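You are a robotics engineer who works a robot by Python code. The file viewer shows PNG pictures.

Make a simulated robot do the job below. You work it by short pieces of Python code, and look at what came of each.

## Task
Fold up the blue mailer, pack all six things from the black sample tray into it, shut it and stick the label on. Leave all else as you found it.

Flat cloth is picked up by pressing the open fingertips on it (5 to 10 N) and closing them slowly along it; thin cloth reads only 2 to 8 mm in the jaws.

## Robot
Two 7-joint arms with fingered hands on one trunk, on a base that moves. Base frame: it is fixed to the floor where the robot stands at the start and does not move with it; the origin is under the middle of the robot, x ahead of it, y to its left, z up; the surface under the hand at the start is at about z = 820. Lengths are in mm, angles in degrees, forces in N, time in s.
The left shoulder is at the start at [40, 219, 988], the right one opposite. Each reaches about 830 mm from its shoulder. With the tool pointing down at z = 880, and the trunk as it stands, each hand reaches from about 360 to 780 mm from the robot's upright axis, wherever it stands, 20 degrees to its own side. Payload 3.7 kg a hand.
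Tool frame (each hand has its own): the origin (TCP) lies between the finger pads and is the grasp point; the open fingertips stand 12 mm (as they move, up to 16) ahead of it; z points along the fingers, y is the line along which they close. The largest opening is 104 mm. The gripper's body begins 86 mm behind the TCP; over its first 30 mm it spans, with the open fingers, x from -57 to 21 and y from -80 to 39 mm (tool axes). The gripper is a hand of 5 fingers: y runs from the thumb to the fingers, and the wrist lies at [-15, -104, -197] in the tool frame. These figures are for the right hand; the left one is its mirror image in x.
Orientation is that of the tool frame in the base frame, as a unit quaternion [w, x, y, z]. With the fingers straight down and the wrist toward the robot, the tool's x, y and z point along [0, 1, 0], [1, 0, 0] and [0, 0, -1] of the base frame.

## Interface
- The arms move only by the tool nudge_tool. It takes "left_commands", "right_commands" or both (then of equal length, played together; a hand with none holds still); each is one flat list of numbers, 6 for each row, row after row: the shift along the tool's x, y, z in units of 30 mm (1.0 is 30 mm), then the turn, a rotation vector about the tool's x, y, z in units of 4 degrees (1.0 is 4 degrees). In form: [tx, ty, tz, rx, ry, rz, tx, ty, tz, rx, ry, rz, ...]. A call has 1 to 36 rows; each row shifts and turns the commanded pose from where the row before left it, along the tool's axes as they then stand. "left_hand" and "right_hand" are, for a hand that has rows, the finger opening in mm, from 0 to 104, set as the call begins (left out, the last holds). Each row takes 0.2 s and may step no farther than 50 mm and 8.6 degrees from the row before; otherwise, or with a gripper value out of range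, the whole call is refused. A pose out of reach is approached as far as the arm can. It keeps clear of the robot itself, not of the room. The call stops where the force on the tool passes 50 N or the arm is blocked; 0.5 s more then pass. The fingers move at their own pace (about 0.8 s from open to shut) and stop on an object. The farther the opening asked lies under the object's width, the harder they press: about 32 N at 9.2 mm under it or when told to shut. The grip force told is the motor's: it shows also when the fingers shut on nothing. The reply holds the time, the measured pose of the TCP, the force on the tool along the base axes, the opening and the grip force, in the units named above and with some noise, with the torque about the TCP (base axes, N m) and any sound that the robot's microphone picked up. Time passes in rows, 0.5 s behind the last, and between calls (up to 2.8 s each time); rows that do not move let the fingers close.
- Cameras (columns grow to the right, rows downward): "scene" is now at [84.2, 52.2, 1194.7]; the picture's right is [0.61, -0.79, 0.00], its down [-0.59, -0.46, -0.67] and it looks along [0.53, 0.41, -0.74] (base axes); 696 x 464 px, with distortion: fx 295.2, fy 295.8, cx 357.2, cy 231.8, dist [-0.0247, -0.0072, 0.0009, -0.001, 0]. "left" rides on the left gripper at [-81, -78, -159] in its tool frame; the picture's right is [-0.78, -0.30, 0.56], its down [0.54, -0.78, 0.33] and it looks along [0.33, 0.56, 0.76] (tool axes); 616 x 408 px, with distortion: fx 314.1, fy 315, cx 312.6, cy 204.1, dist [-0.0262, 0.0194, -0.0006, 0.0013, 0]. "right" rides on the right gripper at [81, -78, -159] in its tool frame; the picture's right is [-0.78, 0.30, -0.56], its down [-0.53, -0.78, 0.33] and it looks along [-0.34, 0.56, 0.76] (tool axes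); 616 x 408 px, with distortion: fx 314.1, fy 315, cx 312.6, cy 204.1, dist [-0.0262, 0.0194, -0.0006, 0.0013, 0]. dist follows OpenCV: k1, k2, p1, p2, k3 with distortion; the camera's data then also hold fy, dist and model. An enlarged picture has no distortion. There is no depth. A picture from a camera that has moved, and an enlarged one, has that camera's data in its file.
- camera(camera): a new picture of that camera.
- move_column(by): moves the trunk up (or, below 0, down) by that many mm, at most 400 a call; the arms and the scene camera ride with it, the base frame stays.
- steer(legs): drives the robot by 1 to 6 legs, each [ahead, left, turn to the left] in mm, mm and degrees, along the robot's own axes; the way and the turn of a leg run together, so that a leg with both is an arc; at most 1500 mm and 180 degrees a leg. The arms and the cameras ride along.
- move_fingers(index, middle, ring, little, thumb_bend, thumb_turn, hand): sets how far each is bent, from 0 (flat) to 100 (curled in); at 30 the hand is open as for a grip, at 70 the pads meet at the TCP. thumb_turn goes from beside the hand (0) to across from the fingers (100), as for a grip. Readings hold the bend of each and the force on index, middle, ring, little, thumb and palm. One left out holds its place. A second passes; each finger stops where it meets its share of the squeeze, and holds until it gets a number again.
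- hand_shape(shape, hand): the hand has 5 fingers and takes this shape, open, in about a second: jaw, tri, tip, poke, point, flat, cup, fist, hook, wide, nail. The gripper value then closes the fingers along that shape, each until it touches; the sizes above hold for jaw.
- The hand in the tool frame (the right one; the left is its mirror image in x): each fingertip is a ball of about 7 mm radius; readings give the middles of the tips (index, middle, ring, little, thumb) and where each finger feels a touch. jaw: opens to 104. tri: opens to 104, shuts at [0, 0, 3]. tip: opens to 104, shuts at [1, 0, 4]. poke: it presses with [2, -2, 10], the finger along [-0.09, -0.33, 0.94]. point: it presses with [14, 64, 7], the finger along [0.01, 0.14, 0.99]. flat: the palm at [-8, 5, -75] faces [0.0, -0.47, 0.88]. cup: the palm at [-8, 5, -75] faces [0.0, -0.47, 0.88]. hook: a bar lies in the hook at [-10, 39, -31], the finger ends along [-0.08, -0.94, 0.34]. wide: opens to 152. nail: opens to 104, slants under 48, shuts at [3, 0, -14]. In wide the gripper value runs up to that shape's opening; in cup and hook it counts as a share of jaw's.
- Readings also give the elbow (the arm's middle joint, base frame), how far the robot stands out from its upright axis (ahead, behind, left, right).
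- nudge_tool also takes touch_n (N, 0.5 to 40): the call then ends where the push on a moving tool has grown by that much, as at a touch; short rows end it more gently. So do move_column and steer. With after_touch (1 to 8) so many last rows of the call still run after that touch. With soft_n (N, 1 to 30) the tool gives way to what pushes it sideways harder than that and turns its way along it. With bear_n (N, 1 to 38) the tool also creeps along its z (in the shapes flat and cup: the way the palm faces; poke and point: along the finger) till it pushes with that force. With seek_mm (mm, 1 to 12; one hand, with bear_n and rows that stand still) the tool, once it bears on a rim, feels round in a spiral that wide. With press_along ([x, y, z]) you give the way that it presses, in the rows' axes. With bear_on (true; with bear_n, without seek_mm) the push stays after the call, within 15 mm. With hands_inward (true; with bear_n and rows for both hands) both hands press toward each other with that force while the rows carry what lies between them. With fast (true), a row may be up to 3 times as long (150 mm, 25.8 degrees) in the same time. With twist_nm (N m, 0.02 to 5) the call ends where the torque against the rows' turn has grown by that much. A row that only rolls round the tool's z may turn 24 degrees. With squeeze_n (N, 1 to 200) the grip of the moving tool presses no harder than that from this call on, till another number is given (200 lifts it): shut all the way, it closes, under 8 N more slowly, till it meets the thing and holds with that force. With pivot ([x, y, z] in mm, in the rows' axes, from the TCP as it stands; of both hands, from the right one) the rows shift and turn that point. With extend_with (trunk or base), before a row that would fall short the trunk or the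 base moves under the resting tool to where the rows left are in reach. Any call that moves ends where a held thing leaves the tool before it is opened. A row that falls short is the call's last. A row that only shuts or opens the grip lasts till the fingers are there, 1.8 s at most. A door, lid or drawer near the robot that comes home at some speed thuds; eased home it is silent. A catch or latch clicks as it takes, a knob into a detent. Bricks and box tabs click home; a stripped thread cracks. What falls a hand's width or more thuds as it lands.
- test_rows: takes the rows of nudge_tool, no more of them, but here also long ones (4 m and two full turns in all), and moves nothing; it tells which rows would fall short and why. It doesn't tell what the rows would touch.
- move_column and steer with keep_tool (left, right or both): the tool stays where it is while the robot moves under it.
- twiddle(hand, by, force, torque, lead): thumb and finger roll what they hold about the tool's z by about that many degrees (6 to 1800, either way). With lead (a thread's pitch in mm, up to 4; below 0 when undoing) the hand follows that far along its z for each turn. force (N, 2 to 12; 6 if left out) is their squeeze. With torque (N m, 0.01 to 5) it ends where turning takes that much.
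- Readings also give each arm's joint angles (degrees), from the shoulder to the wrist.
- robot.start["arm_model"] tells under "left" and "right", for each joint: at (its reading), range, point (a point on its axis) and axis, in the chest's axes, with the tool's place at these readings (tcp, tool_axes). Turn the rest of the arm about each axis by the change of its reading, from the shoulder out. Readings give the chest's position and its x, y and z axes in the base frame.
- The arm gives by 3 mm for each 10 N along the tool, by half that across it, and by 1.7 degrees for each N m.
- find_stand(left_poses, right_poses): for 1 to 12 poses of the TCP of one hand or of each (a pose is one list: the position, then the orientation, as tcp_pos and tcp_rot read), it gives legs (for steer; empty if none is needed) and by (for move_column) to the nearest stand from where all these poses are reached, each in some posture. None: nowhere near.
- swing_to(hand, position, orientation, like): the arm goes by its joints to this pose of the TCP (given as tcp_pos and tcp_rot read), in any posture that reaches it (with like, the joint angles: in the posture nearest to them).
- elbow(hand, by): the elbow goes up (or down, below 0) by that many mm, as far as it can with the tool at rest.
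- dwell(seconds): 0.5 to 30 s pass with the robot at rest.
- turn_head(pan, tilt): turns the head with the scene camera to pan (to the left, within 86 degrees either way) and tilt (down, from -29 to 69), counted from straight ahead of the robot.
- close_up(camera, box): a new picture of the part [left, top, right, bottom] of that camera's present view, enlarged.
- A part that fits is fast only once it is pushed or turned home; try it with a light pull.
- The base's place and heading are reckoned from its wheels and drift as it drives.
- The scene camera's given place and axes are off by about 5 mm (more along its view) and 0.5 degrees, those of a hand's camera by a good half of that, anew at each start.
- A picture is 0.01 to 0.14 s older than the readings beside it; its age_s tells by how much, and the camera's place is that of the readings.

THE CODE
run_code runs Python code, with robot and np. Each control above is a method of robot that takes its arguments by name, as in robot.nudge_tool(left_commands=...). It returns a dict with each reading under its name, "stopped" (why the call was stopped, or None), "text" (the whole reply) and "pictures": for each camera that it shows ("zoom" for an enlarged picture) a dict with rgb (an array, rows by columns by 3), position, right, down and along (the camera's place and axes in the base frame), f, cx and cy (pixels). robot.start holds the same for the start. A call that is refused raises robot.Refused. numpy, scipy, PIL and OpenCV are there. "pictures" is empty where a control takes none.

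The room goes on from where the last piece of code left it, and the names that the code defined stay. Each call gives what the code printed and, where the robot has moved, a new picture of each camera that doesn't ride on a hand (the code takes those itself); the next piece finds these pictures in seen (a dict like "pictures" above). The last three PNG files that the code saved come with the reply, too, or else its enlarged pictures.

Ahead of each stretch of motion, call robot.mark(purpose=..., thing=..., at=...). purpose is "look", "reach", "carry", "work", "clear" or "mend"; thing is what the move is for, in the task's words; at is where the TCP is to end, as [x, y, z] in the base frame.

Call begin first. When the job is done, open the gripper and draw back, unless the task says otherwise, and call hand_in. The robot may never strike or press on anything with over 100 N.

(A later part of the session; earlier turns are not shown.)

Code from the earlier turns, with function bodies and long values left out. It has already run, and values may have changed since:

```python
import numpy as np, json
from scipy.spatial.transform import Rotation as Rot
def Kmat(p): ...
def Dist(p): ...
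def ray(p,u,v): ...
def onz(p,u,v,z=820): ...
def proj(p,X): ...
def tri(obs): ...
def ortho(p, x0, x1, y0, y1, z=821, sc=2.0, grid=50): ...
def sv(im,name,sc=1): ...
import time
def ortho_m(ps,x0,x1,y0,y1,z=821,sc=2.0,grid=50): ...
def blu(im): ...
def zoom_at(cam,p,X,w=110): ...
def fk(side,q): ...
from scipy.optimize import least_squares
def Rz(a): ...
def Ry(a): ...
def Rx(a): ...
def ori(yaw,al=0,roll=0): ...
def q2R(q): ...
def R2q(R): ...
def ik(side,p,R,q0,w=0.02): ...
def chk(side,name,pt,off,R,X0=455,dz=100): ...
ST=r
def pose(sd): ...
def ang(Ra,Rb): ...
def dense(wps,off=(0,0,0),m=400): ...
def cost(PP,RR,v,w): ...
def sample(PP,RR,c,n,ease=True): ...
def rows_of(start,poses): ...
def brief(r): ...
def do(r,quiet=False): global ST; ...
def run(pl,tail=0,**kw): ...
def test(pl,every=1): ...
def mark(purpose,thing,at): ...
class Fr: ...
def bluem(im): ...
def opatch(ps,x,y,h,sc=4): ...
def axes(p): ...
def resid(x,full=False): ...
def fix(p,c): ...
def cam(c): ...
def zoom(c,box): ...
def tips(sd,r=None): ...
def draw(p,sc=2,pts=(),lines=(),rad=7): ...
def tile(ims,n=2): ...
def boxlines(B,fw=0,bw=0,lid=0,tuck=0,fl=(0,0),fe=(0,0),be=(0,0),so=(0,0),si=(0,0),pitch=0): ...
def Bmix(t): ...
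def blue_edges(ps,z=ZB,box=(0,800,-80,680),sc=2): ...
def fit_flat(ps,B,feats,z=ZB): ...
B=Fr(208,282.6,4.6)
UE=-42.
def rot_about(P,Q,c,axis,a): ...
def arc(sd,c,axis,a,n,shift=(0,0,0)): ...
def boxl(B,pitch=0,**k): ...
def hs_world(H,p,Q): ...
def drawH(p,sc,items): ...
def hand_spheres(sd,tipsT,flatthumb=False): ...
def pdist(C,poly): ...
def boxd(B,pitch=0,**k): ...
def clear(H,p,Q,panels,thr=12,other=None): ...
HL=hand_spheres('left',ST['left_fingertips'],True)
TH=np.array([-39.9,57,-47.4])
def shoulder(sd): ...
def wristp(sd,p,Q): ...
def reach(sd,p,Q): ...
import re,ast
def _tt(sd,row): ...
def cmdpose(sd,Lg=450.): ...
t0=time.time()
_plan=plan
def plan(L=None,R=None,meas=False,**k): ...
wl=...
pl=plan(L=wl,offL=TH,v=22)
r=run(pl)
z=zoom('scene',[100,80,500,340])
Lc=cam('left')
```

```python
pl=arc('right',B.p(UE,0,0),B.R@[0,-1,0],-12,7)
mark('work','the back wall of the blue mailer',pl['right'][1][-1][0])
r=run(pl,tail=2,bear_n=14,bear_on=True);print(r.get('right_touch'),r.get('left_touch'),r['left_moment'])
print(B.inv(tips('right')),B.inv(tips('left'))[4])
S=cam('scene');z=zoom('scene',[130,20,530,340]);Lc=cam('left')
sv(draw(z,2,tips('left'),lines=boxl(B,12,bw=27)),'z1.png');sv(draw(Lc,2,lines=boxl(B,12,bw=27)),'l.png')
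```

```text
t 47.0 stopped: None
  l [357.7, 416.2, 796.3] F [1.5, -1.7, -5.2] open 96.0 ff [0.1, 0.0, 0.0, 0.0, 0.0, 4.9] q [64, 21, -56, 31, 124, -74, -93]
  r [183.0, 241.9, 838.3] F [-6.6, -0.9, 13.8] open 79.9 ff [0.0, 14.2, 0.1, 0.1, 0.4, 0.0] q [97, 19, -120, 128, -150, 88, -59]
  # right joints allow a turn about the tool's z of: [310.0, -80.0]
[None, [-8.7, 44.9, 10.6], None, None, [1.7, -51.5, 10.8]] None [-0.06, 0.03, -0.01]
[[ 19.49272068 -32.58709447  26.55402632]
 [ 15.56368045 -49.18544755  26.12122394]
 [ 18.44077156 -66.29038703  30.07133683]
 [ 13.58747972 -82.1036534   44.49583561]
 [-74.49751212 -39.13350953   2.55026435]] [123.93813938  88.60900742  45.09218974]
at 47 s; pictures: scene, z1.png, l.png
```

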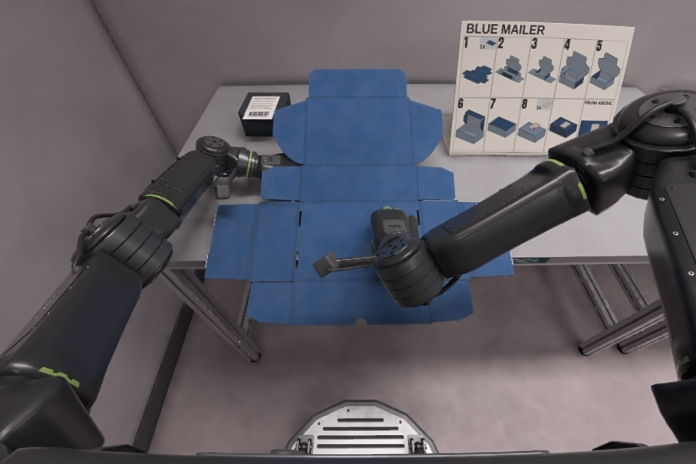

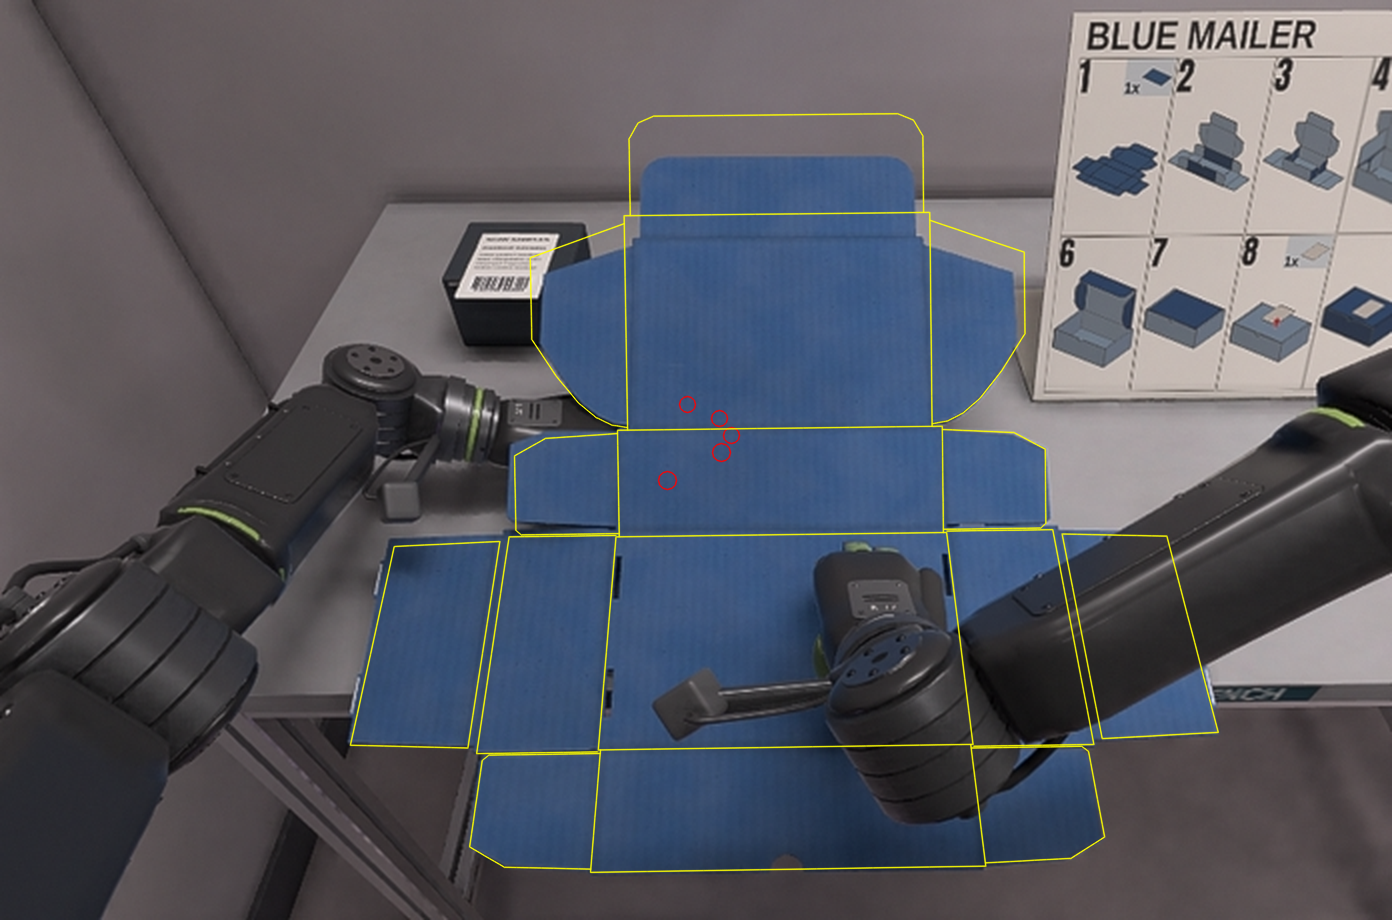

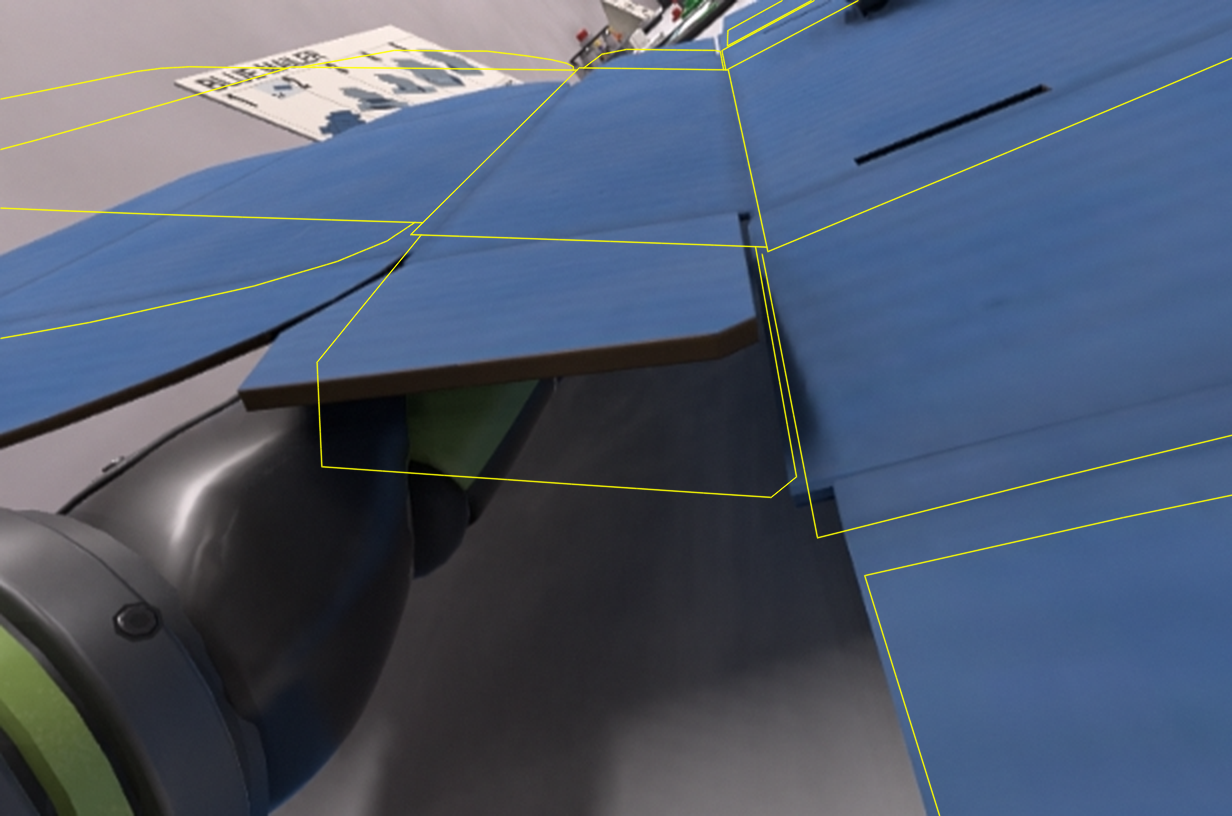

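```python
pl=arc('right',B.p(UE,0,0),B.R@[0,-1,0],-12.5,9)
mark('work','the back wall of the blue mailer',pl['right'][1][-1][0])
r=run(pl,tail=2,bear_n=21,bear_on=True);print(r.get('right_touch'),r.get('left_touch'),r['left_moment'])
print(B.inv(tips('right')),B.inv(tips('left'))[4])
S=cam('scene');z=zoom('scene',[130,20,530,340]);Lc=cam('left')
sv(draw(z,2,tips('left'),lines=boxl(B,0,bw=52)),'z1.png');sv(draw(Lc,2,lines=boxl(B,0,bw=52)),'l.png')
```

```text
t 49.7 stopped: None
  l [357.9, 417.1, 794.0] F [4.1, 2.2, -7.5] open 96.0 ff [0.0, 0.0, 0.1, 0.0, 7.7, 0.0] q [64, 22, -56, 31, 124, -74, -93]
  r [188.5, 244.0, 838.1] F [-8.4, -2.1, 18.0] open 77.2 ff [0.0, 18.5, 0.0, 0.0, 0.3, 0.0] q [99, 22, -115, 122, -135, 77, -69]
  # right joints allow a turn about the tool's z of: [280.0, -60.0]
[None, [-6.7, 47.4, 11.8], None, None, None] [None, None, None, None, [-45.5, 57.2, -52.8]] [0.19, -0.08, 0.12]
[[ 24.74068421 -30.66250577  15.53525953]
 [ 23.74078993 -47.77890448  16.94915713]
 [ 25.66054737 -64.39308019  19.92299253]
 [ 25.81963705 -79.21034878  35.23583818]
 [-71.45454415 -36.91322422  13.41710939]] [125.24661036  88.10317897  42.63843012]
at 50 s; pictures: scene, z1.png, l.png
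```

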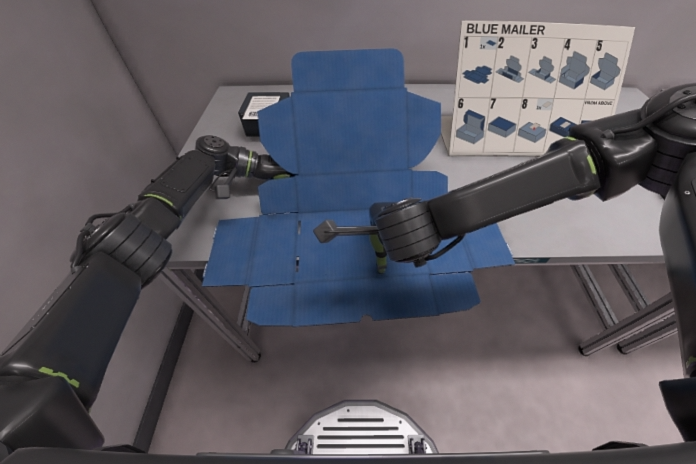

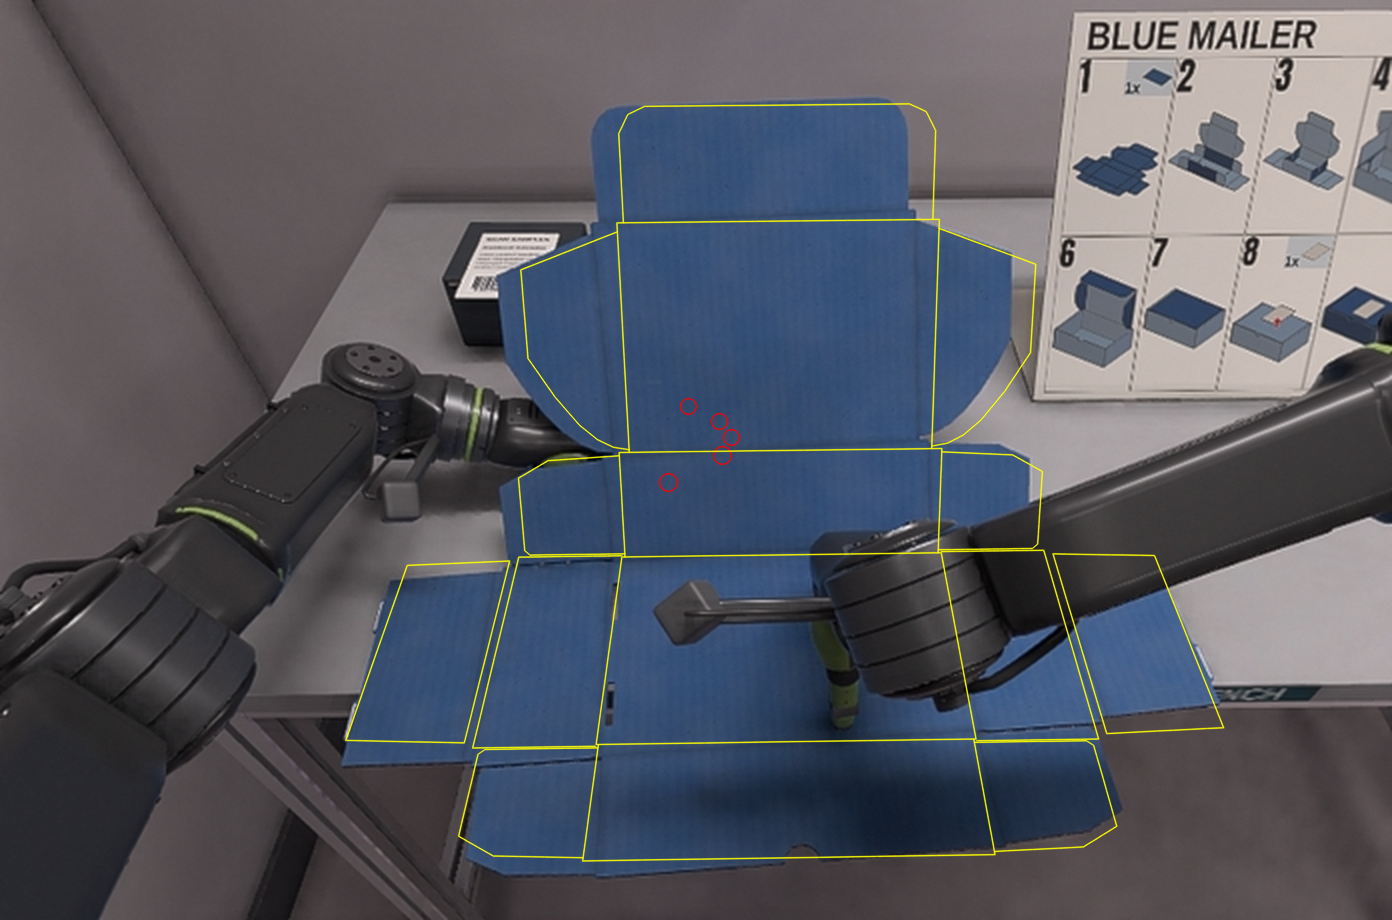

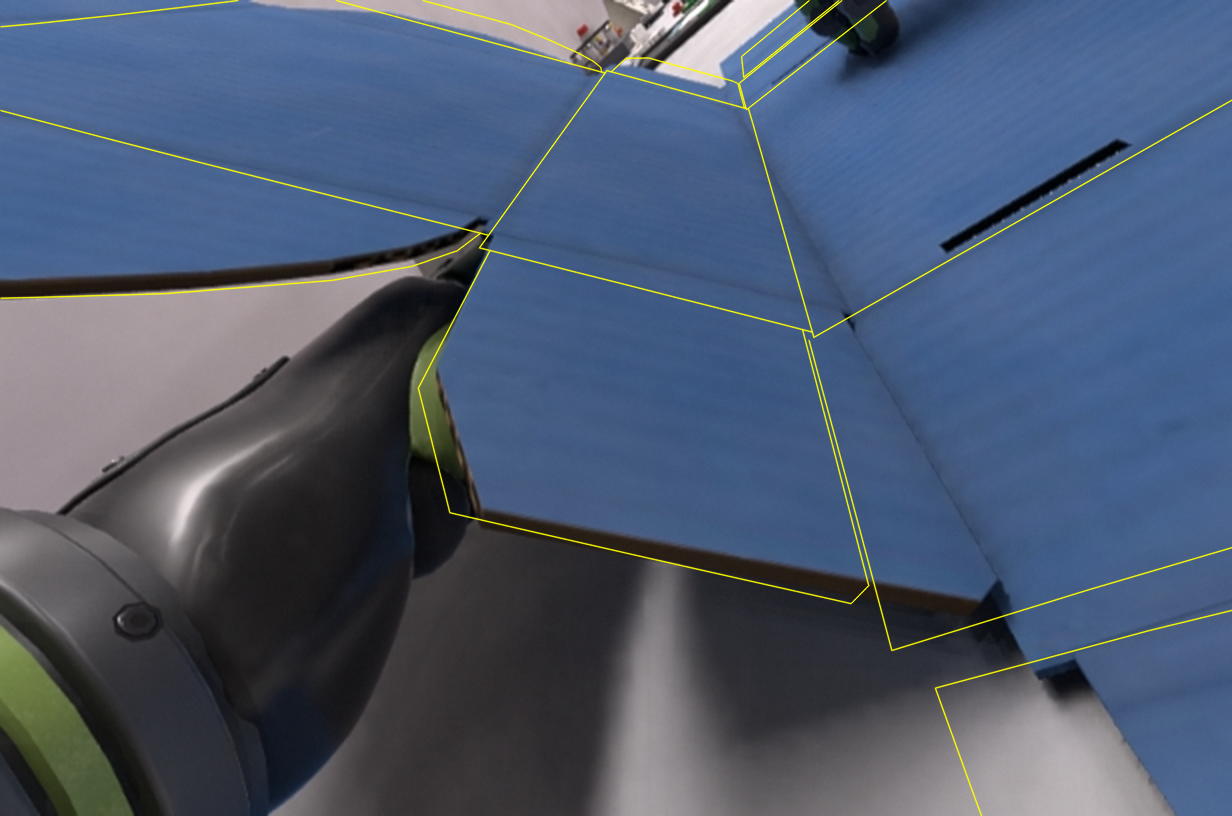

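```python
r=do(robot.nudge_tool(right_commands=[0.]*12,bear_n=25,bear_on=True))
wl=[(B.p(130,82,75),B.r(-82,28)),(B.p(133,76,115),B.r(-82,28)),(B.p(128,74,165),B.r(-83,28)),(B.p(105,74,180),B.r(-84,28))]
pl=plan(L=wl,offL=TH,v=14)
print([round(reach('left',p,Q)) for p,Q in pl['left'][1]])
mark('work','the back wall of the blue mailer',pl['left'][1][-1][0])
r=run(pl,tail=2);print(r.get('right_touch'),r.get('left_touch'),r['left_moment'])
print(B.inv(tips('right')),B.inv(tips('left'))[4])
S=cam('scene');z=zoom('scene',[130,20,530,340]);Lc=cam('left')
sv(draw(z,2,tips('left'),lines=boxl(B,0,bw=86)),'z1.png');sv(draw(Lc,2,lines=boxl(B,0,bw=86)),'l.png')
```

```text
t 51.2 stopped: None
  l [359.2, 416.4, 797.8] F [3.1, 1.5, -3.7] open 96.0 ff [0.0, 0.0, 0.1, 0.1, 5.1, 0.0] q [64, 22, -56, 31, 124, -74, -93]
  r [188.3, 244.9, 834.3] F [-3.9, 0.0, 25.2] open 80.8 ff [0.0, 13.5, 0.0, 0.0, 10.3, 0.0] q [99, 22, -115, 121, -134, 76, -70]
  # right joints allow a turn about the tool's z of: [280.0, -60.0]
[596, 593, 590, 588, 585, 583, 581, 578, 575, 569, 559, 554]
t 54.5 stopped: None
  l [341.0, 401.4, 931.5] F [0.6, 0.2, -0.1] open 96.0 ff [0.0, 0.0, 0.0, 0.0, 1.4, 0.0] q [71, 32, -60, 57, 126, -70, -71]
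  r [188.4, 244.4, 834.1] F [-1.1, -0.7, 27.0] open 80.4 ff [0.0, 10.7, 0.1, 0.0, 15.3, 0.1] q [99, 23, -115, 120, -134, 75, -71]
  # left joints allow a turn about the tool's z of: [30.0, -210.0]
[None, [-10.9, 48.2, 12.1], None, None, [3.5, -54.5, 9.9]] [None, None, None, None, [-48.7, 56.2, -51.6]] [0.0, 0.12, 0.05]
[[ 24.54328307 -30.03506396  10.09671998]
 [ 26.07475644 -46.9318023   10.82803577]
 [ 25.74521365 -63.77769136  14.32051674]
 [ 26.44322566 -78.65241879  29.56240846]
 [-71.91442473 -37.49757888   9.91929866]] [106.14621559  75.97325053 180.07451358]
at 54 s; pictures: scene, z1.png, l.png
```

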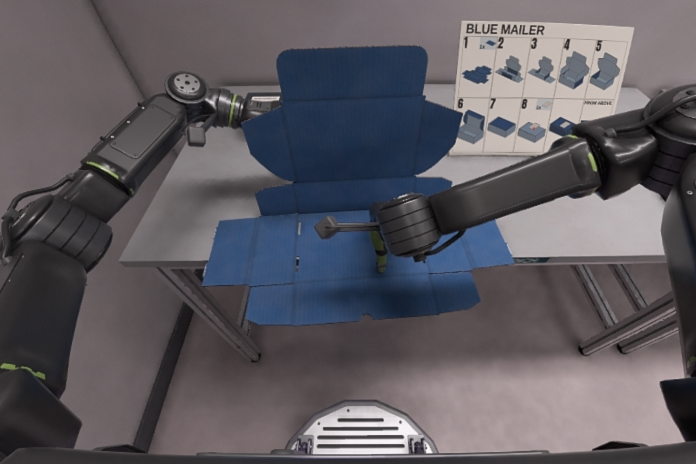

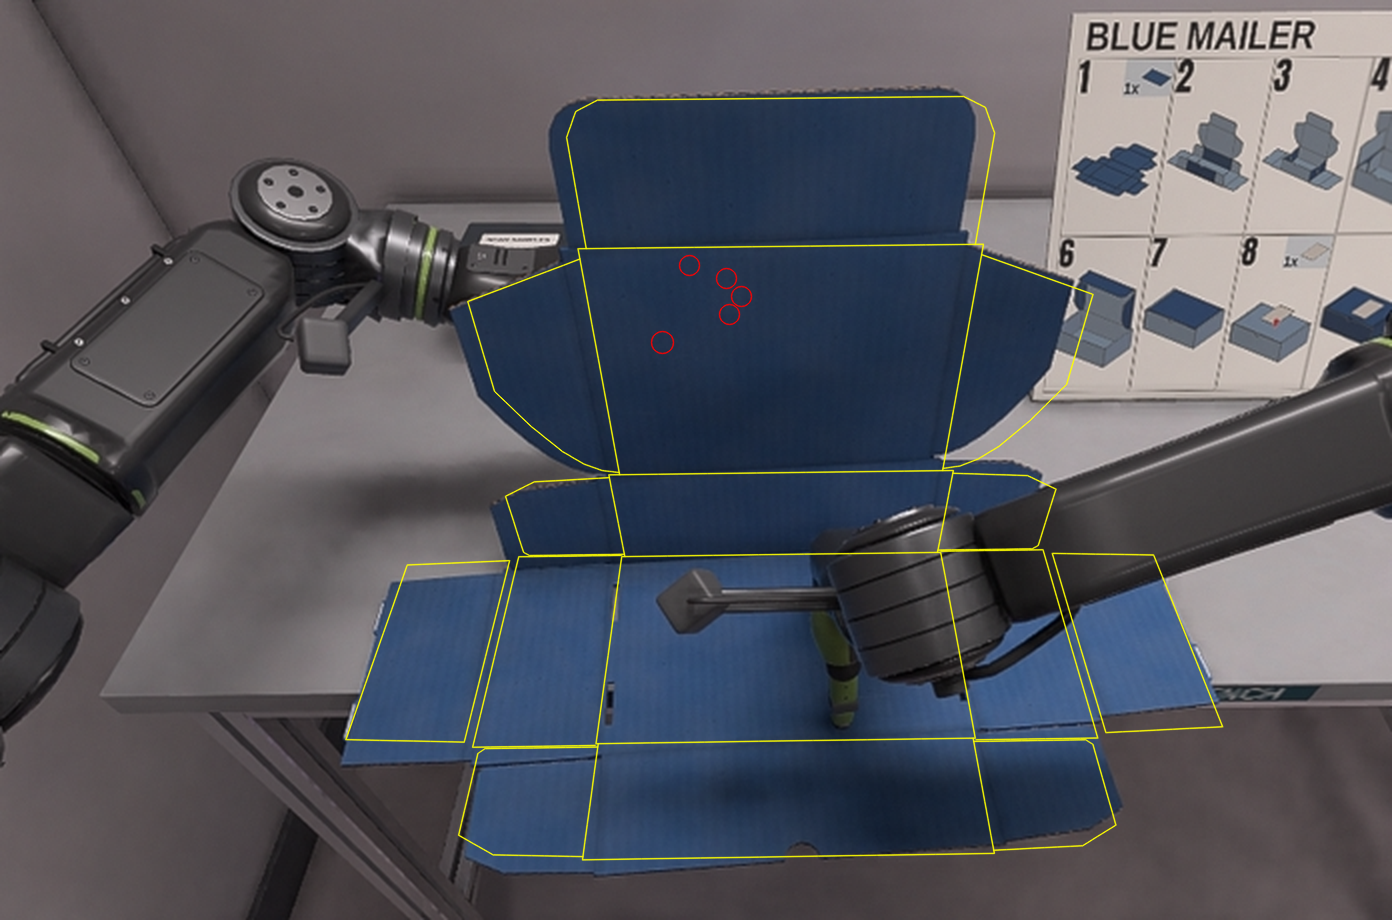

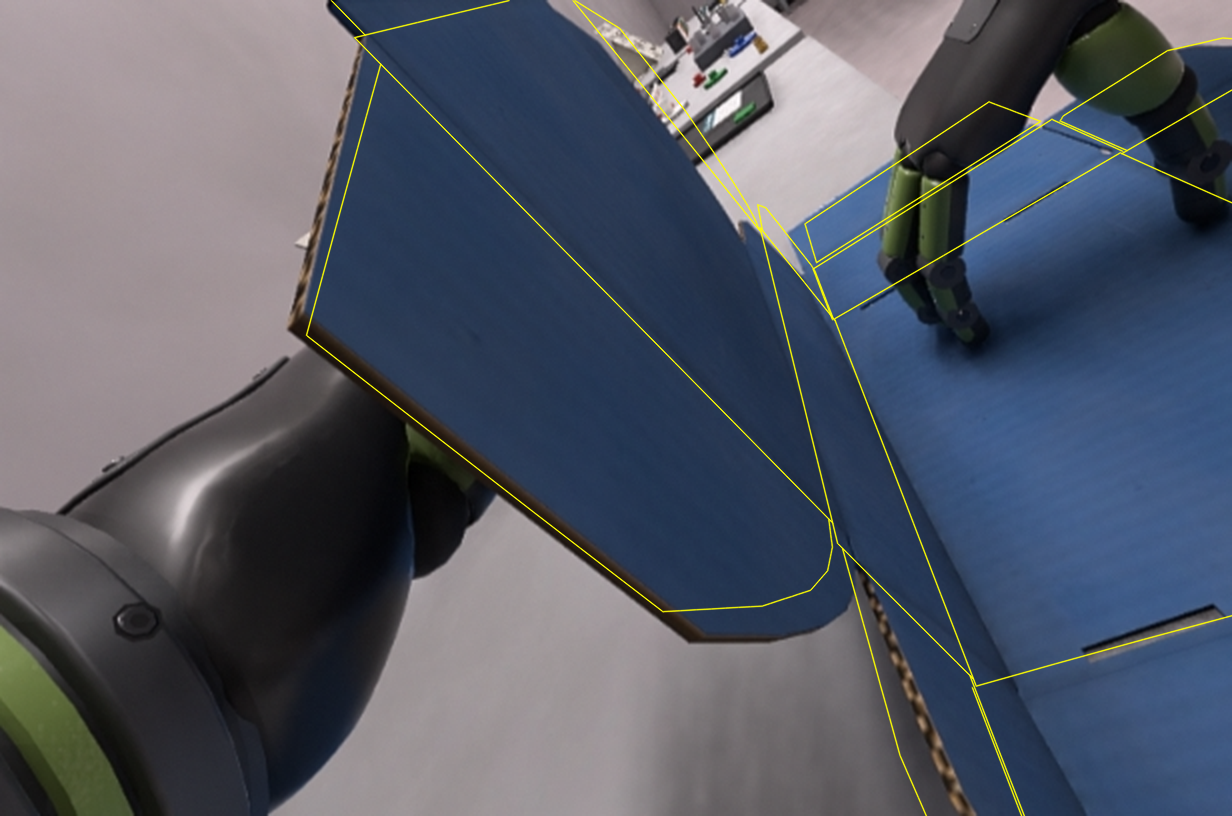

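```python
from scipy.ndimage import map_coordinates,gaussian_filter
PAR=dict(x=208,y=284,a=7.6,fw=0,bw=84,lid=0,tuck=0,fl0=0,fl1=0,fe0=0,fe1=0,be0=0,be1=0,so0=0,so1=0,si0=0,si1=0,pitch=0)
def model(P):
    B_=Fr(P['x'],P['y'],P['a'])
    return boxd(B_,P['pitch'],fw=P['fw'],bw=P['bw'],lid=P['lid'],tuck=P['tuck'],fl=(P['fl0'],P['fl1']),fe=(P['fe0'],P['fe1']),be=(P['be0'],P['be1']),so=(P['so0'],P['so1']),si=(P['si0'],P['si1']))
def BF(P=None):
    P=P or PAR;return Fr(P['x'],P['y'],P['a'])
FREE={'fw':[1],'tuck':range(7),'fe0':range(5),'fe1':range(5),'be0':range(5),'be1':range(5),'fl0':range(7),'fl1':range(7),'so0':[0,2],'so1':[0,2],'si0':range(3),'si1':range(3)}
def esamples(M,spec):
    return np.array([M[n][i]*(1-t)+M[n][i+1]*t for n,i,t in spec]),np.array([M[n][i+1]-M[n][i] for n,i,t in spec])
def occl(M,o,X,own):
    vis=np.ones(len(X),bool)
    for n,P in M.items():
        if np.allclose(P[0],P[-1]): P=P[:-1]
        c=P.mean(0);nn=np.linalg.svd(P-c)[2][2];d=X-o;den=d@nn;den[np.abs(den)<1e-9]=1e-9;t=((c-o)@nn)/den
        Y=o+d*t[:,None];sg=np.array([np.cross(b-a,Y-a)@nn for a,b in zip(P,np.roll(P,-1,0))])
        ins=(sg>=0).all(0)|(sg<=0).all(0)
        vis&=~(ins&(t>0)&((1-t)*np.linalg.norm(d,axis=1)>4)&(own!=n))
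    return vis
def fitbox(views,free,P=None,radii=(14,8,5,3),extra={},skip=()):
    P=dict(P or PAR);M=model(P);FR={**FREE,**extra}
    spec=[(n,i,t) for n,ii in FR.items() if n not in skip for i in ii for t in (np.arange(k:=max(1,int(np.linalg.norm(M[n][i+1]-M[n][i])/7)))+.5)/k]
    own=np.array([s_[0] for s_ in spec]);ims=[]
    for p in views:
        im=p['rgb'].astype(np.float32);b=bluem(p['rgb']);ims.append((gaussian_filter(b,.8),gaussian_filter(np.log(im.sum(2)+20),.8)))
    for rad in radii:
        M=model(P);X,Tn=esamples(M,spec);obs=[]
        for p,(b,g) in zip(views,ims):
            o=np.array(p['position']);zc=(X-o)@np.array(p['along']);ok=occl(M,o,X,own)&(zc>0.45*np.linalg.norm(X-o,axis=1))
            uv=proj(p,X);tt=proj(p,X+Tn/np.linalg.norm(Tn,axis=1)[:,None])-uv;tt/=np.linalg.norm(tt,axis=1)[:,None]+1e-9;nn=np.c_[-tt[:,1],tt[:,0]]
            H,W=b.shape;ok&=(uv[:,0]>3)&(uv[:,0]<W-4)&(uv[:,1]>3)&(uv[:,1]<H-4);pm=p['f']/np.maximum(zc,1)
            ss=np.linspace(-rad,rad,41);Q=uv[:,None]+nn[:,None]*(ss[None,:,None]*pm[:,None,None])
            pb=map_coordinates(b,[Q[...,1],Q[...,0]],order=1,mode='nearest');pg=map_coordinates(g,[Q[...,1],Q[...,0]],order=1,mode='nearest')
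            k=max(1,int(round(0.7/(ss[1]-ss[0]))));sc=np.abs(np.roll(pb,k,1)-np.roll(pb,-k,1))+1.5*np.abs(np.roll(pg,k,1)-np.roll(pg,-k,1))*np.maximum(np.roll(pb,k,1),np.roll(pb,-k,1));sc[:,:k]=0;sc[:,-k:]=0
            sc*=np.exp(-.5*(ss/rad)**2);j=sc.argmax(1);ok&=sc.max(1)>.14
            obs.append((p,np.where(ok)[0],Q[np.arange(len(X)),j][ok],nn[ok],pm[ok]))
        x0=np.array([P[k] for k in free],float)
        def f(x):
            X_,_=esamples(model({**P,**dict(zip(free,x))}),spec)
            return np.concatenate([((proj(p,X_[ii])-q)*nn).sum(1)/pm for p,ii,q,nn,pm in obs if len(ii)]+[(x-x0)*.05])
        s_=least_squares(f,x0,loss='cauchy',f_scale=max(1,rad/4),diff_step=None,max_nfev=12);P.update(dict(zip(free,map(float,s_.x))))
    print({k:round(P[k],1) for k in free},'n',len(s_.fun),'med',round(float(np.median(np.abs(s_.fun))),2))
    return P
def show(p,name,sc=2,P=None,pts=()): sv(draw(p,sc,pts,lines=model(P or PAR).values()),name)
def sviews():
    return [zoom('scene',b) for b in([190,20,370,190],[330,20,510,190],[190,170,370,340],[340,170,530,340])]
t0=time.time();V=sviews()+[Lc]
PAR=fitbox(V,['x','y','a','bw','lid','be0','fl0']);print(time.time()-t0)
show(z,'z1.png');show(Lc,'l.png')
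```

```text
Traceback (most recent call last):
  File "code39", line 23
SyntaxError: assignment expression cannot be used in a comprehension iterable expression
at 54 s; pictures: none, as the robot has not moved
```

```python
from scipy.ndimage import map_coordinates,gaussian_filter
PAR=dict(x=208,y=284,a=7.6,fw=0,bw=84,lid=0,tuck=0,fl0=0,fl1=0,fe0=0,fe1=0,be0=0,be1=0,so0=0,so1=0,si0=0,si1=0,pitch=0)
def model(P):
    B_=Fr(P['x'],P['y'],P['a'])
    return boxd(B_,P['pitch'],fw=P['fw'],bw=P['bw'],lid=P['lid'],tuck=P['tuck'],fl=(P['fl0'],P['fl1']),fe=(P['fe0'],P['fe1']),be=(P['be0'],P['be1']),so=(P['so0'],P['so1']),si=(P['si0'],P['si1']))
def BF(P=None):
    P=P or PAR;return Fr(P['x'],P['y'],P['a'])
FREE={'fw':[1],'tuck':range(7),'fe0':range(5),'fe1':range(5),'be0':range(5),'be1':range(5),'fl0':range(7),'fl1':range(7),'so0':[0,2],'so1':[0,2],'si0':range(3),'si1':range(3)}
def esamples(M,spec):
    return np.array([M[n][i]*(1-t)+M[n][i+1]*t for n,i,t in spec]),np.array([M[n][i+1]-M[n][i] for n,i,t in spec])
def occl(M,o,X,own):
    vis=np.ones(len(X),bool)
    for n,P in M.items():
        if np.allclose(P[0],P[-1]): P=P[:-1]
        c=P.mean(0);nn=np.linalg.svd(P-c)[2][2];d=X-o;den=d@nn;den[np.abs(den)<1e-9]=1e-9;t=((c-o)@nn)/den
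        Y=o+d*t[:,None];sg=np.array([np.cross(b-a,Y-a)@nn for a,b in zip(P,np.roll(P,-1,0))])
        ins=(sg>=0).all(0)|(sg<=0).all(0)
        vis&=~(ins&(t>0)&((1-t)*np.linalg.norm(d,axis=1)>4)&(own!=n))
    return vis
def fitbox(views,free,P=None,radii=(14,8,5,3),extra={},skip=()):
    P=dict(P or PAR);M=model(P);FR={**FREE,**extra};spec=[]
    for n,ii in FR.items():
        if n in skip: continue
        for i in ii:
            k=max(1,int(np.linalg.norm(M[n][i+1]-M[n][i])/7));spec+=[(n,i,t) for t in (np.arange(k)+.5)/k]
    own=np.array([s_[0] for s_ in spec]);ims=[]
    for p in views:
        im=p['rgb'].astype(np.float32);b=bluem(p['rgb']);ims.append((gaussian_filter(b,.8),gaussian_filter(np.log(im.sum(2)+20),.8)))
    for rad in radii:
        M=model(P);X,Tn=esamples(M,spec);obs=[]
        for p,(b,g) in zip(views,ims):
            o=np.array(p['position']);zc=(X-o)@np.array(p['along']);ok=occl(M,o,X,own)&(zc>0.45*np.linalg.norm(X-o,axis=1))
            uv=proj(p,X);tt=proj(p,X+Tn/np.linalg.norm(Tn,axis=1)[:,None])-uv;tt/=np.linalg.norm(tt,axis=1)[:,None]+1e-9;nn=np.c_[-tt[:,1],tt[:,0]]
            H,W=b.shape;ok&=(uv[:,0]>3)&(uv[:,0]<W-4)&(uv[:,1]>3)&(uv[:,1]<H-4);pm=p['f']/np.maximum(zc,1)
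            ss=np.linspace(-rad,rad,41);Q=uv[:,None]+nn[:,None]*(ss[None,:,None]*pm[:,None,None]);Q=np.clip(np.nan_to_num(Q),-1e4,1e4)
            pb=map_coordinates(b,[Q[...,1],Q[...,0]],order=1,mode='nearest');pg=map_coordinates(g,[Q[...,1],Q[...,0]],order=1,mode='nearest')
            k=max(1,int(round(0.7/(ss[1]-ss[0]))));sc=np.abs(np.roll(pb,k,1)-np.roll(pb,-k,1))+1.5*np.abs(np.roll(pg,k,1)-np.roll(pg,-k,1))*np.maximum(np.roll(pb,k,1),np.roll(pb,-k,1));sc[:,:k]=0;sc[:,-k:]=0
            sc*=np.exp(-.5*(ss/rad)**2);j=sc.argmax(1);ok&=sc.max(1)>.14
            obs.append((p,np.where(ok)[0],Q[np.arange(len(X)),j][ok],nn[ok],pm[ok]))
        x0=np.array([P[k] for k in free],float)
        def f(x):
            X_,_=esamples(model({**P,**dict(zip(free,x))}),spec)
            return np.concatenate([((proj(p,X_[ii])-q)*nn).sum(1)/pm for p,ii,q,nn,pm in obs if len(ii)]+[(x-x0)*.05])
        s_=least_squares(f,x0,loss='cauchy',f_scale=max(1,rad/4),max_nfev=12);P.update(dict(zip(free,map(float,s_.x))))
    print({k:round(P[k],1) for k in free},'n',len(s_.fun),'med',round(float(np.median(np.abs(s_.fun))),2))
    return P
def show(p,name,sc=2,P=None,pts=()): sv(draw(p,sc,pts,lines=model(P or PAR).values()),name)
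def sviews():
    return [zoom('scene',b) for b in([190,20,370,190],[330,20,510,190],[190,170,370,340],[340,170,530,340])]
t0=time.time();V=sviews()+[Lc]
PAR=fitbox(V,['x','y','a','bw','lid','be0','fl0']);print(time.time()-t0)
show(z,'z1.png');show(Lc,'l.png')
```

```text
{'x': 205.8, 'y': 285.0, 'a': 7.9, 'bw': 81.8, 'lid': 3.9, 'be0': 3.5, 'fl0': 1.6} n 558 med 0.57
8.856603860855103
at 54 s; pictures: z1.png, l.png
```

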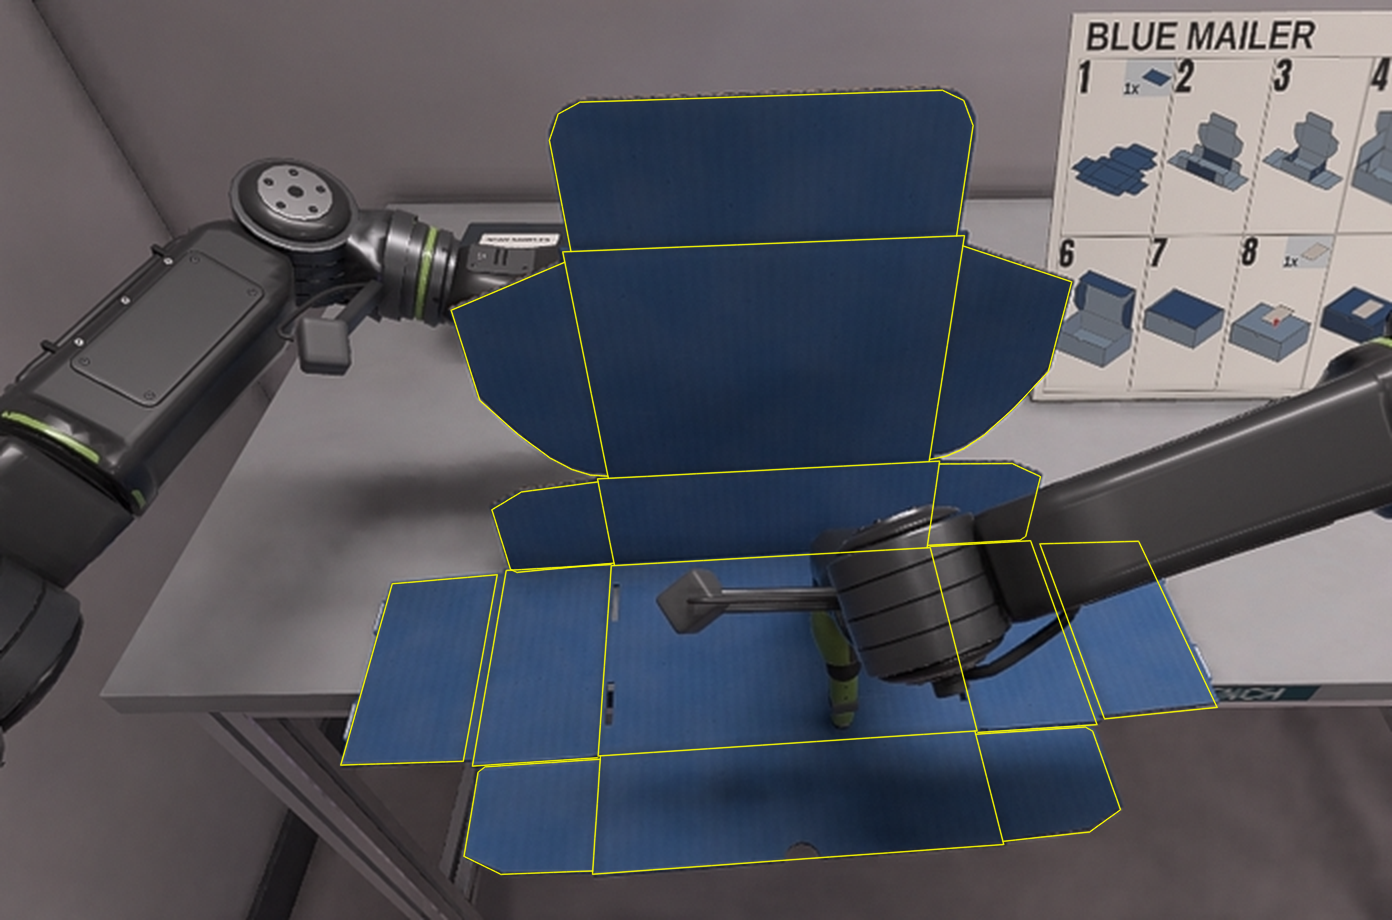

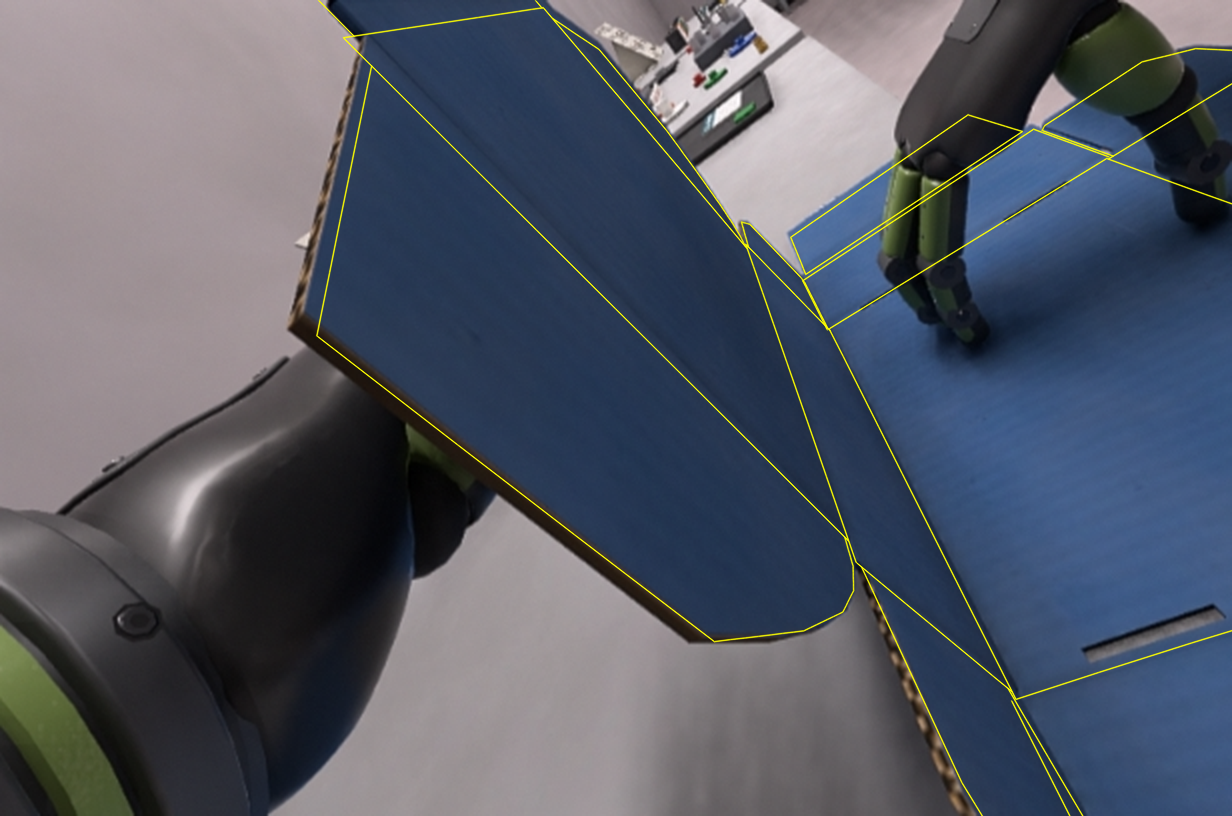

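```python
B=BF();print(B.inv(tips('left'))[4])
wl=[(B.p(78,74,183),B.r(-87,28)),(B.p(46,76,178),B.r(-88,28))]
pl=plan(L=wl,offL=TH,v=13)
mark('work','the back wall of the blue mailer',pl['left'][1][-1][0])
r=run(pl,tail=2);print(r.get('left_touch'))
Lc=cam('left');PAR=fitbox(sviews()+[Lc],['x','y','a','bw','lid'],{**PAR,'bw':102,'lid':4})
wl=[(B.p(112,80,180),B.r(-87,28))]
r=run(plan(L=wl,offL=TH,v=16),tail=1);print(r.get('left_touch'))
Lc=cam('left');PAR=fitbox(sviews()+[Lc],['x','y','a','bw','lid'],{**PAR,'bw':88,'lid':1},radii=(25,14,8,4))
z=zoom('scene',[130,20,530,340]);show(z,'z1.png');show(Lc,'l.png')
```

```text
[112.21868205  67.02101778 180.07451358]
t 56.9 stopped: None
  l [275.4, 401.0, 928.5] F [0.6, 0.9, 0.5] open 96.0 ff [0.0, 0.1, 0.0, 0.0, 1.1, 0.0] q [65, 44, -59, 80, 126, -63, -64]
  r [186.6, 243.8, 834.4] F [-1.3, -1.8, 23.3] open 77.5 ff [0.0, 8.3, 0.0, 0.1, 15.3, 0.0] q [99, 22, -115, 120, -134, 75, -71]
  # left joints allow a turn about the tool's z of: [120.0, -40.0]
[None, None, None, None, [-41.0, 53.9, -42.1]]
{'x': 206.2, 'y': 284.7, 'a': 8.0, 'bw': 100.5, 'lid': 5.2} n 545 med 0.56
t 58.8 stopped: None
  l [337.6, 414.1, 931.7] F [-0.2, 0.5, -0.2] open 96.0 ff [0.0, 0.0, 0.0, 0.1, 0.7, 0.0] q [70, 34, -58, 58, 125, -71, -71]
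  r [186.8, 243.7, 834.5] F [-1.3, -1.7, 24.5] open 77.8 ff [0.1, 8.6, 0.0, 0.0, 16.4, 0.0] q [99, 22, -115, 120, -134, 75, -71]
  # left joints allow a turn about the tool's z of: [30.0, -210.0]
[None, None, None, None, [-46.4, 56.0, -50.2]]
{'x': 206.4, 'y': 285.1, 'a': 8.1, 'bw': 82.1, 'lid': 2.9} n 570 med 0.59
at 59 s; pictures: scene, z1.png, l.png
```

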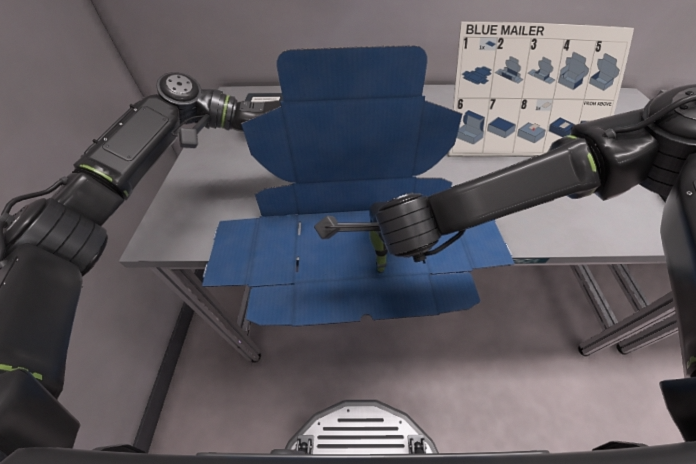

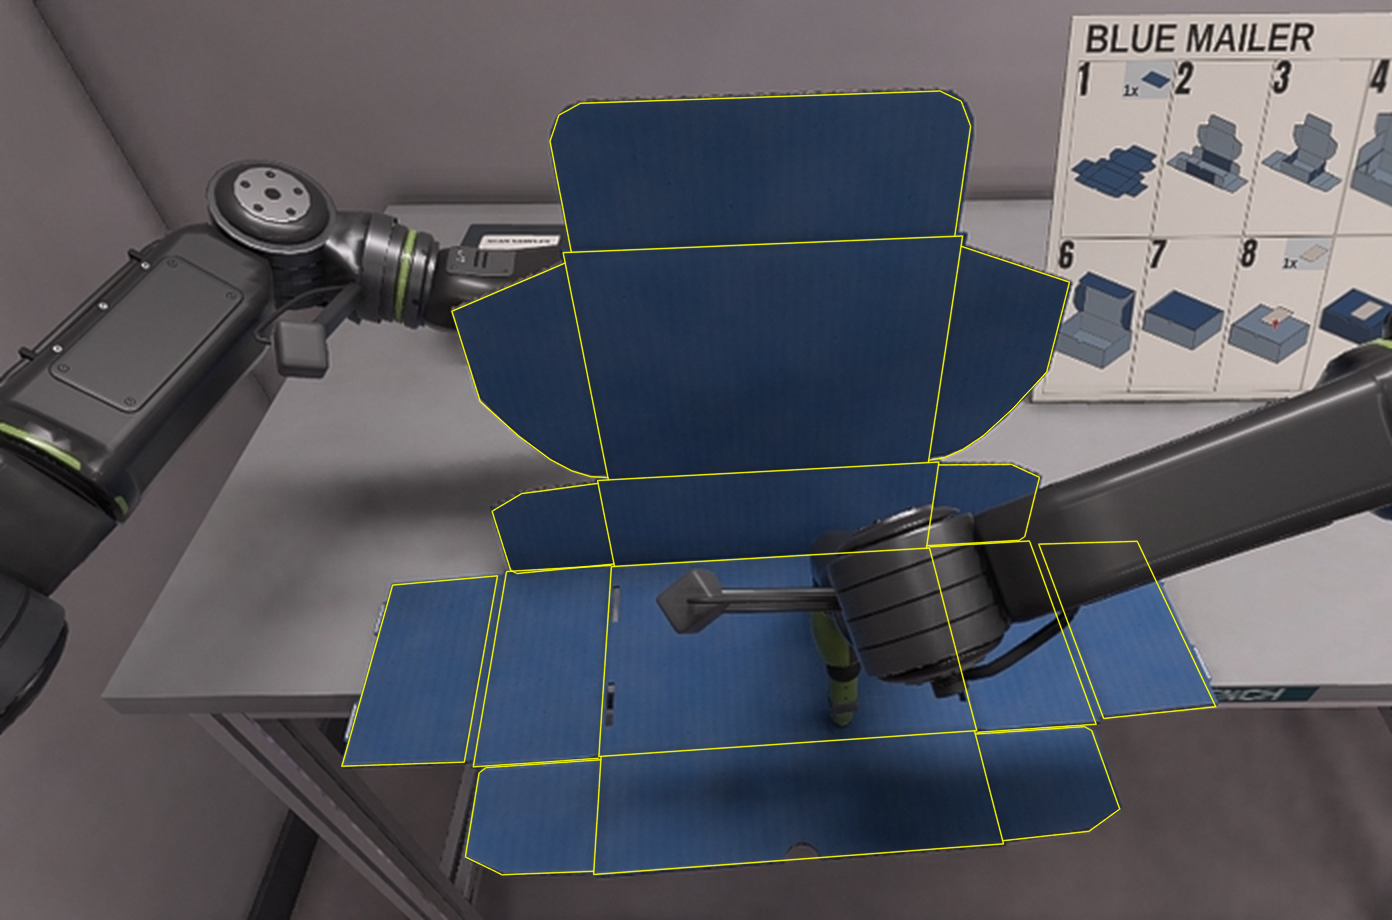

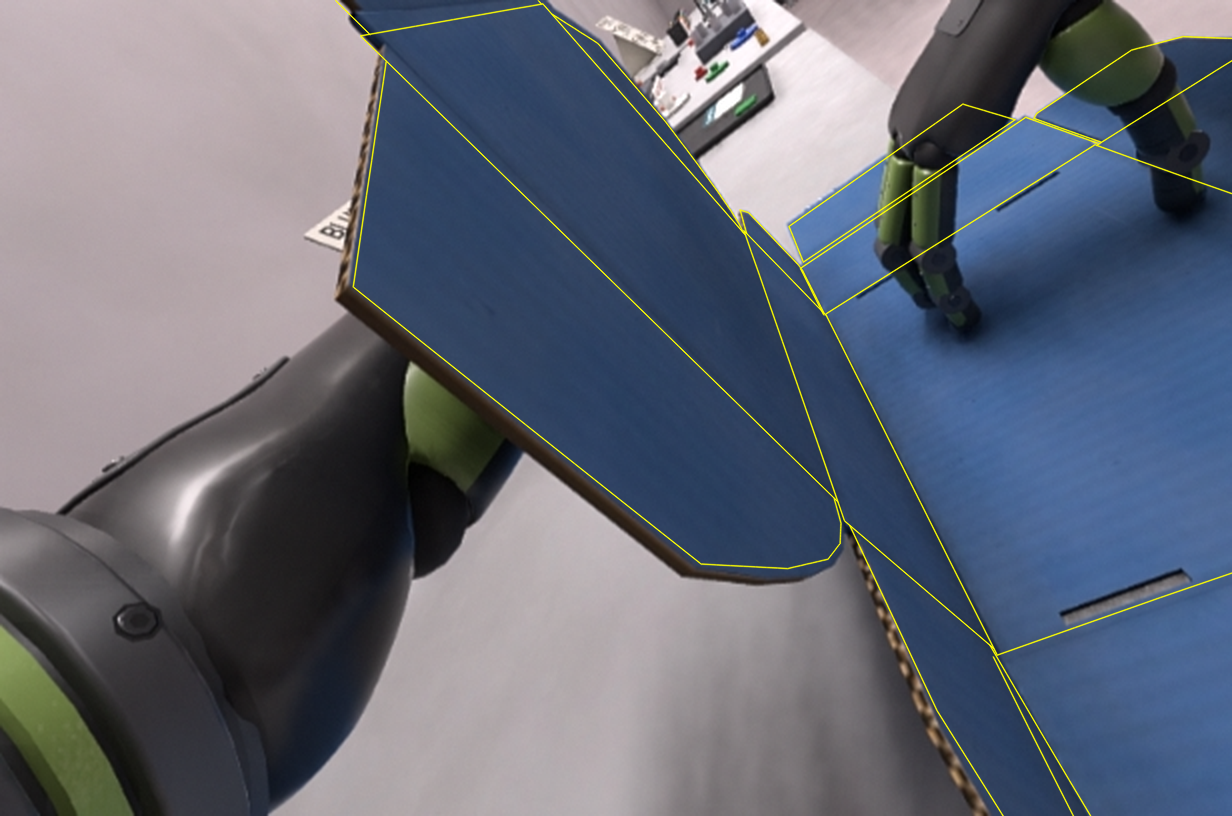

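```python
B=BF()
mark('work','the back wall of the blue mailer',pose('right')[0])
r=do(robot.move_fingers(thumb_turn=0,thumb_bend=60,hand='right'));print(r['right_fingertips'],r['right_bend'])
print(B.inv(tips('right')))
c=tips('right')[1]
pl=arc('right',c,B.R@[0,-1,0],24,8,shift=(0,0,0));t=test(pl)
HR=hand_spheres('right',ST['right_fingertips'],True)
print(clear(HR,*pl['right'][1][-1],model({**PAR,'bw':130,'lid':5}),30))
```

```text
t 60.1 stopped: None
  l [338.5, 413.7, 930.8] F [0.8, 0.3, 0.0] open 96.0 ff [0.0, 0.0, 0.1, 0.0, 0.6, 0.0] q [70, 34, -58, 58, 125, -71, -71]
  r [189.7, 244.4, 832.1] F [-1.1, -0.3, 18.1] open 70.3 ff [0.1, 18.0, 0.0, 0.1, 0.1, 0.1] q [98, 22, -116, 121, -136, 76, -70]
[[6.0, 47.1, 5.1], [-11.2, 45.3, 3.0], [-27.7, 48.1, 0.5], [-42.4, 49.0, -14.9], [37.4, -31.9, -2.7]] [39.0, 41.0, 39.0, 39.0, 48.0, 77.0]
[[ 25.25113516 -34.34004627   9.00228117]
 [ 22.4810626  -51.43575786  10.88731246]
 [ 24.32023496 -68.07317223  13.36801564]
 [ 23.81777805 -82.89078128  28.6731128 ]
 [-52.28244972   1.06516772  13.77868562]]
8 rows: every row is in reach
right fingertips at the last pose, as now bent (base frame): [[234.0, 253.0, 820.0], [233.0, 236.0, 820.0], [236.0, 219.0, 824.0], [232.0, 203.0, 837.0], [157.0, 279.0, 793.0]]
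floor:thumb -8; fw:thumb 30; bw:middle 7; lid:middle 7; table:thumb -4
at 60 s; pictures: scene
```

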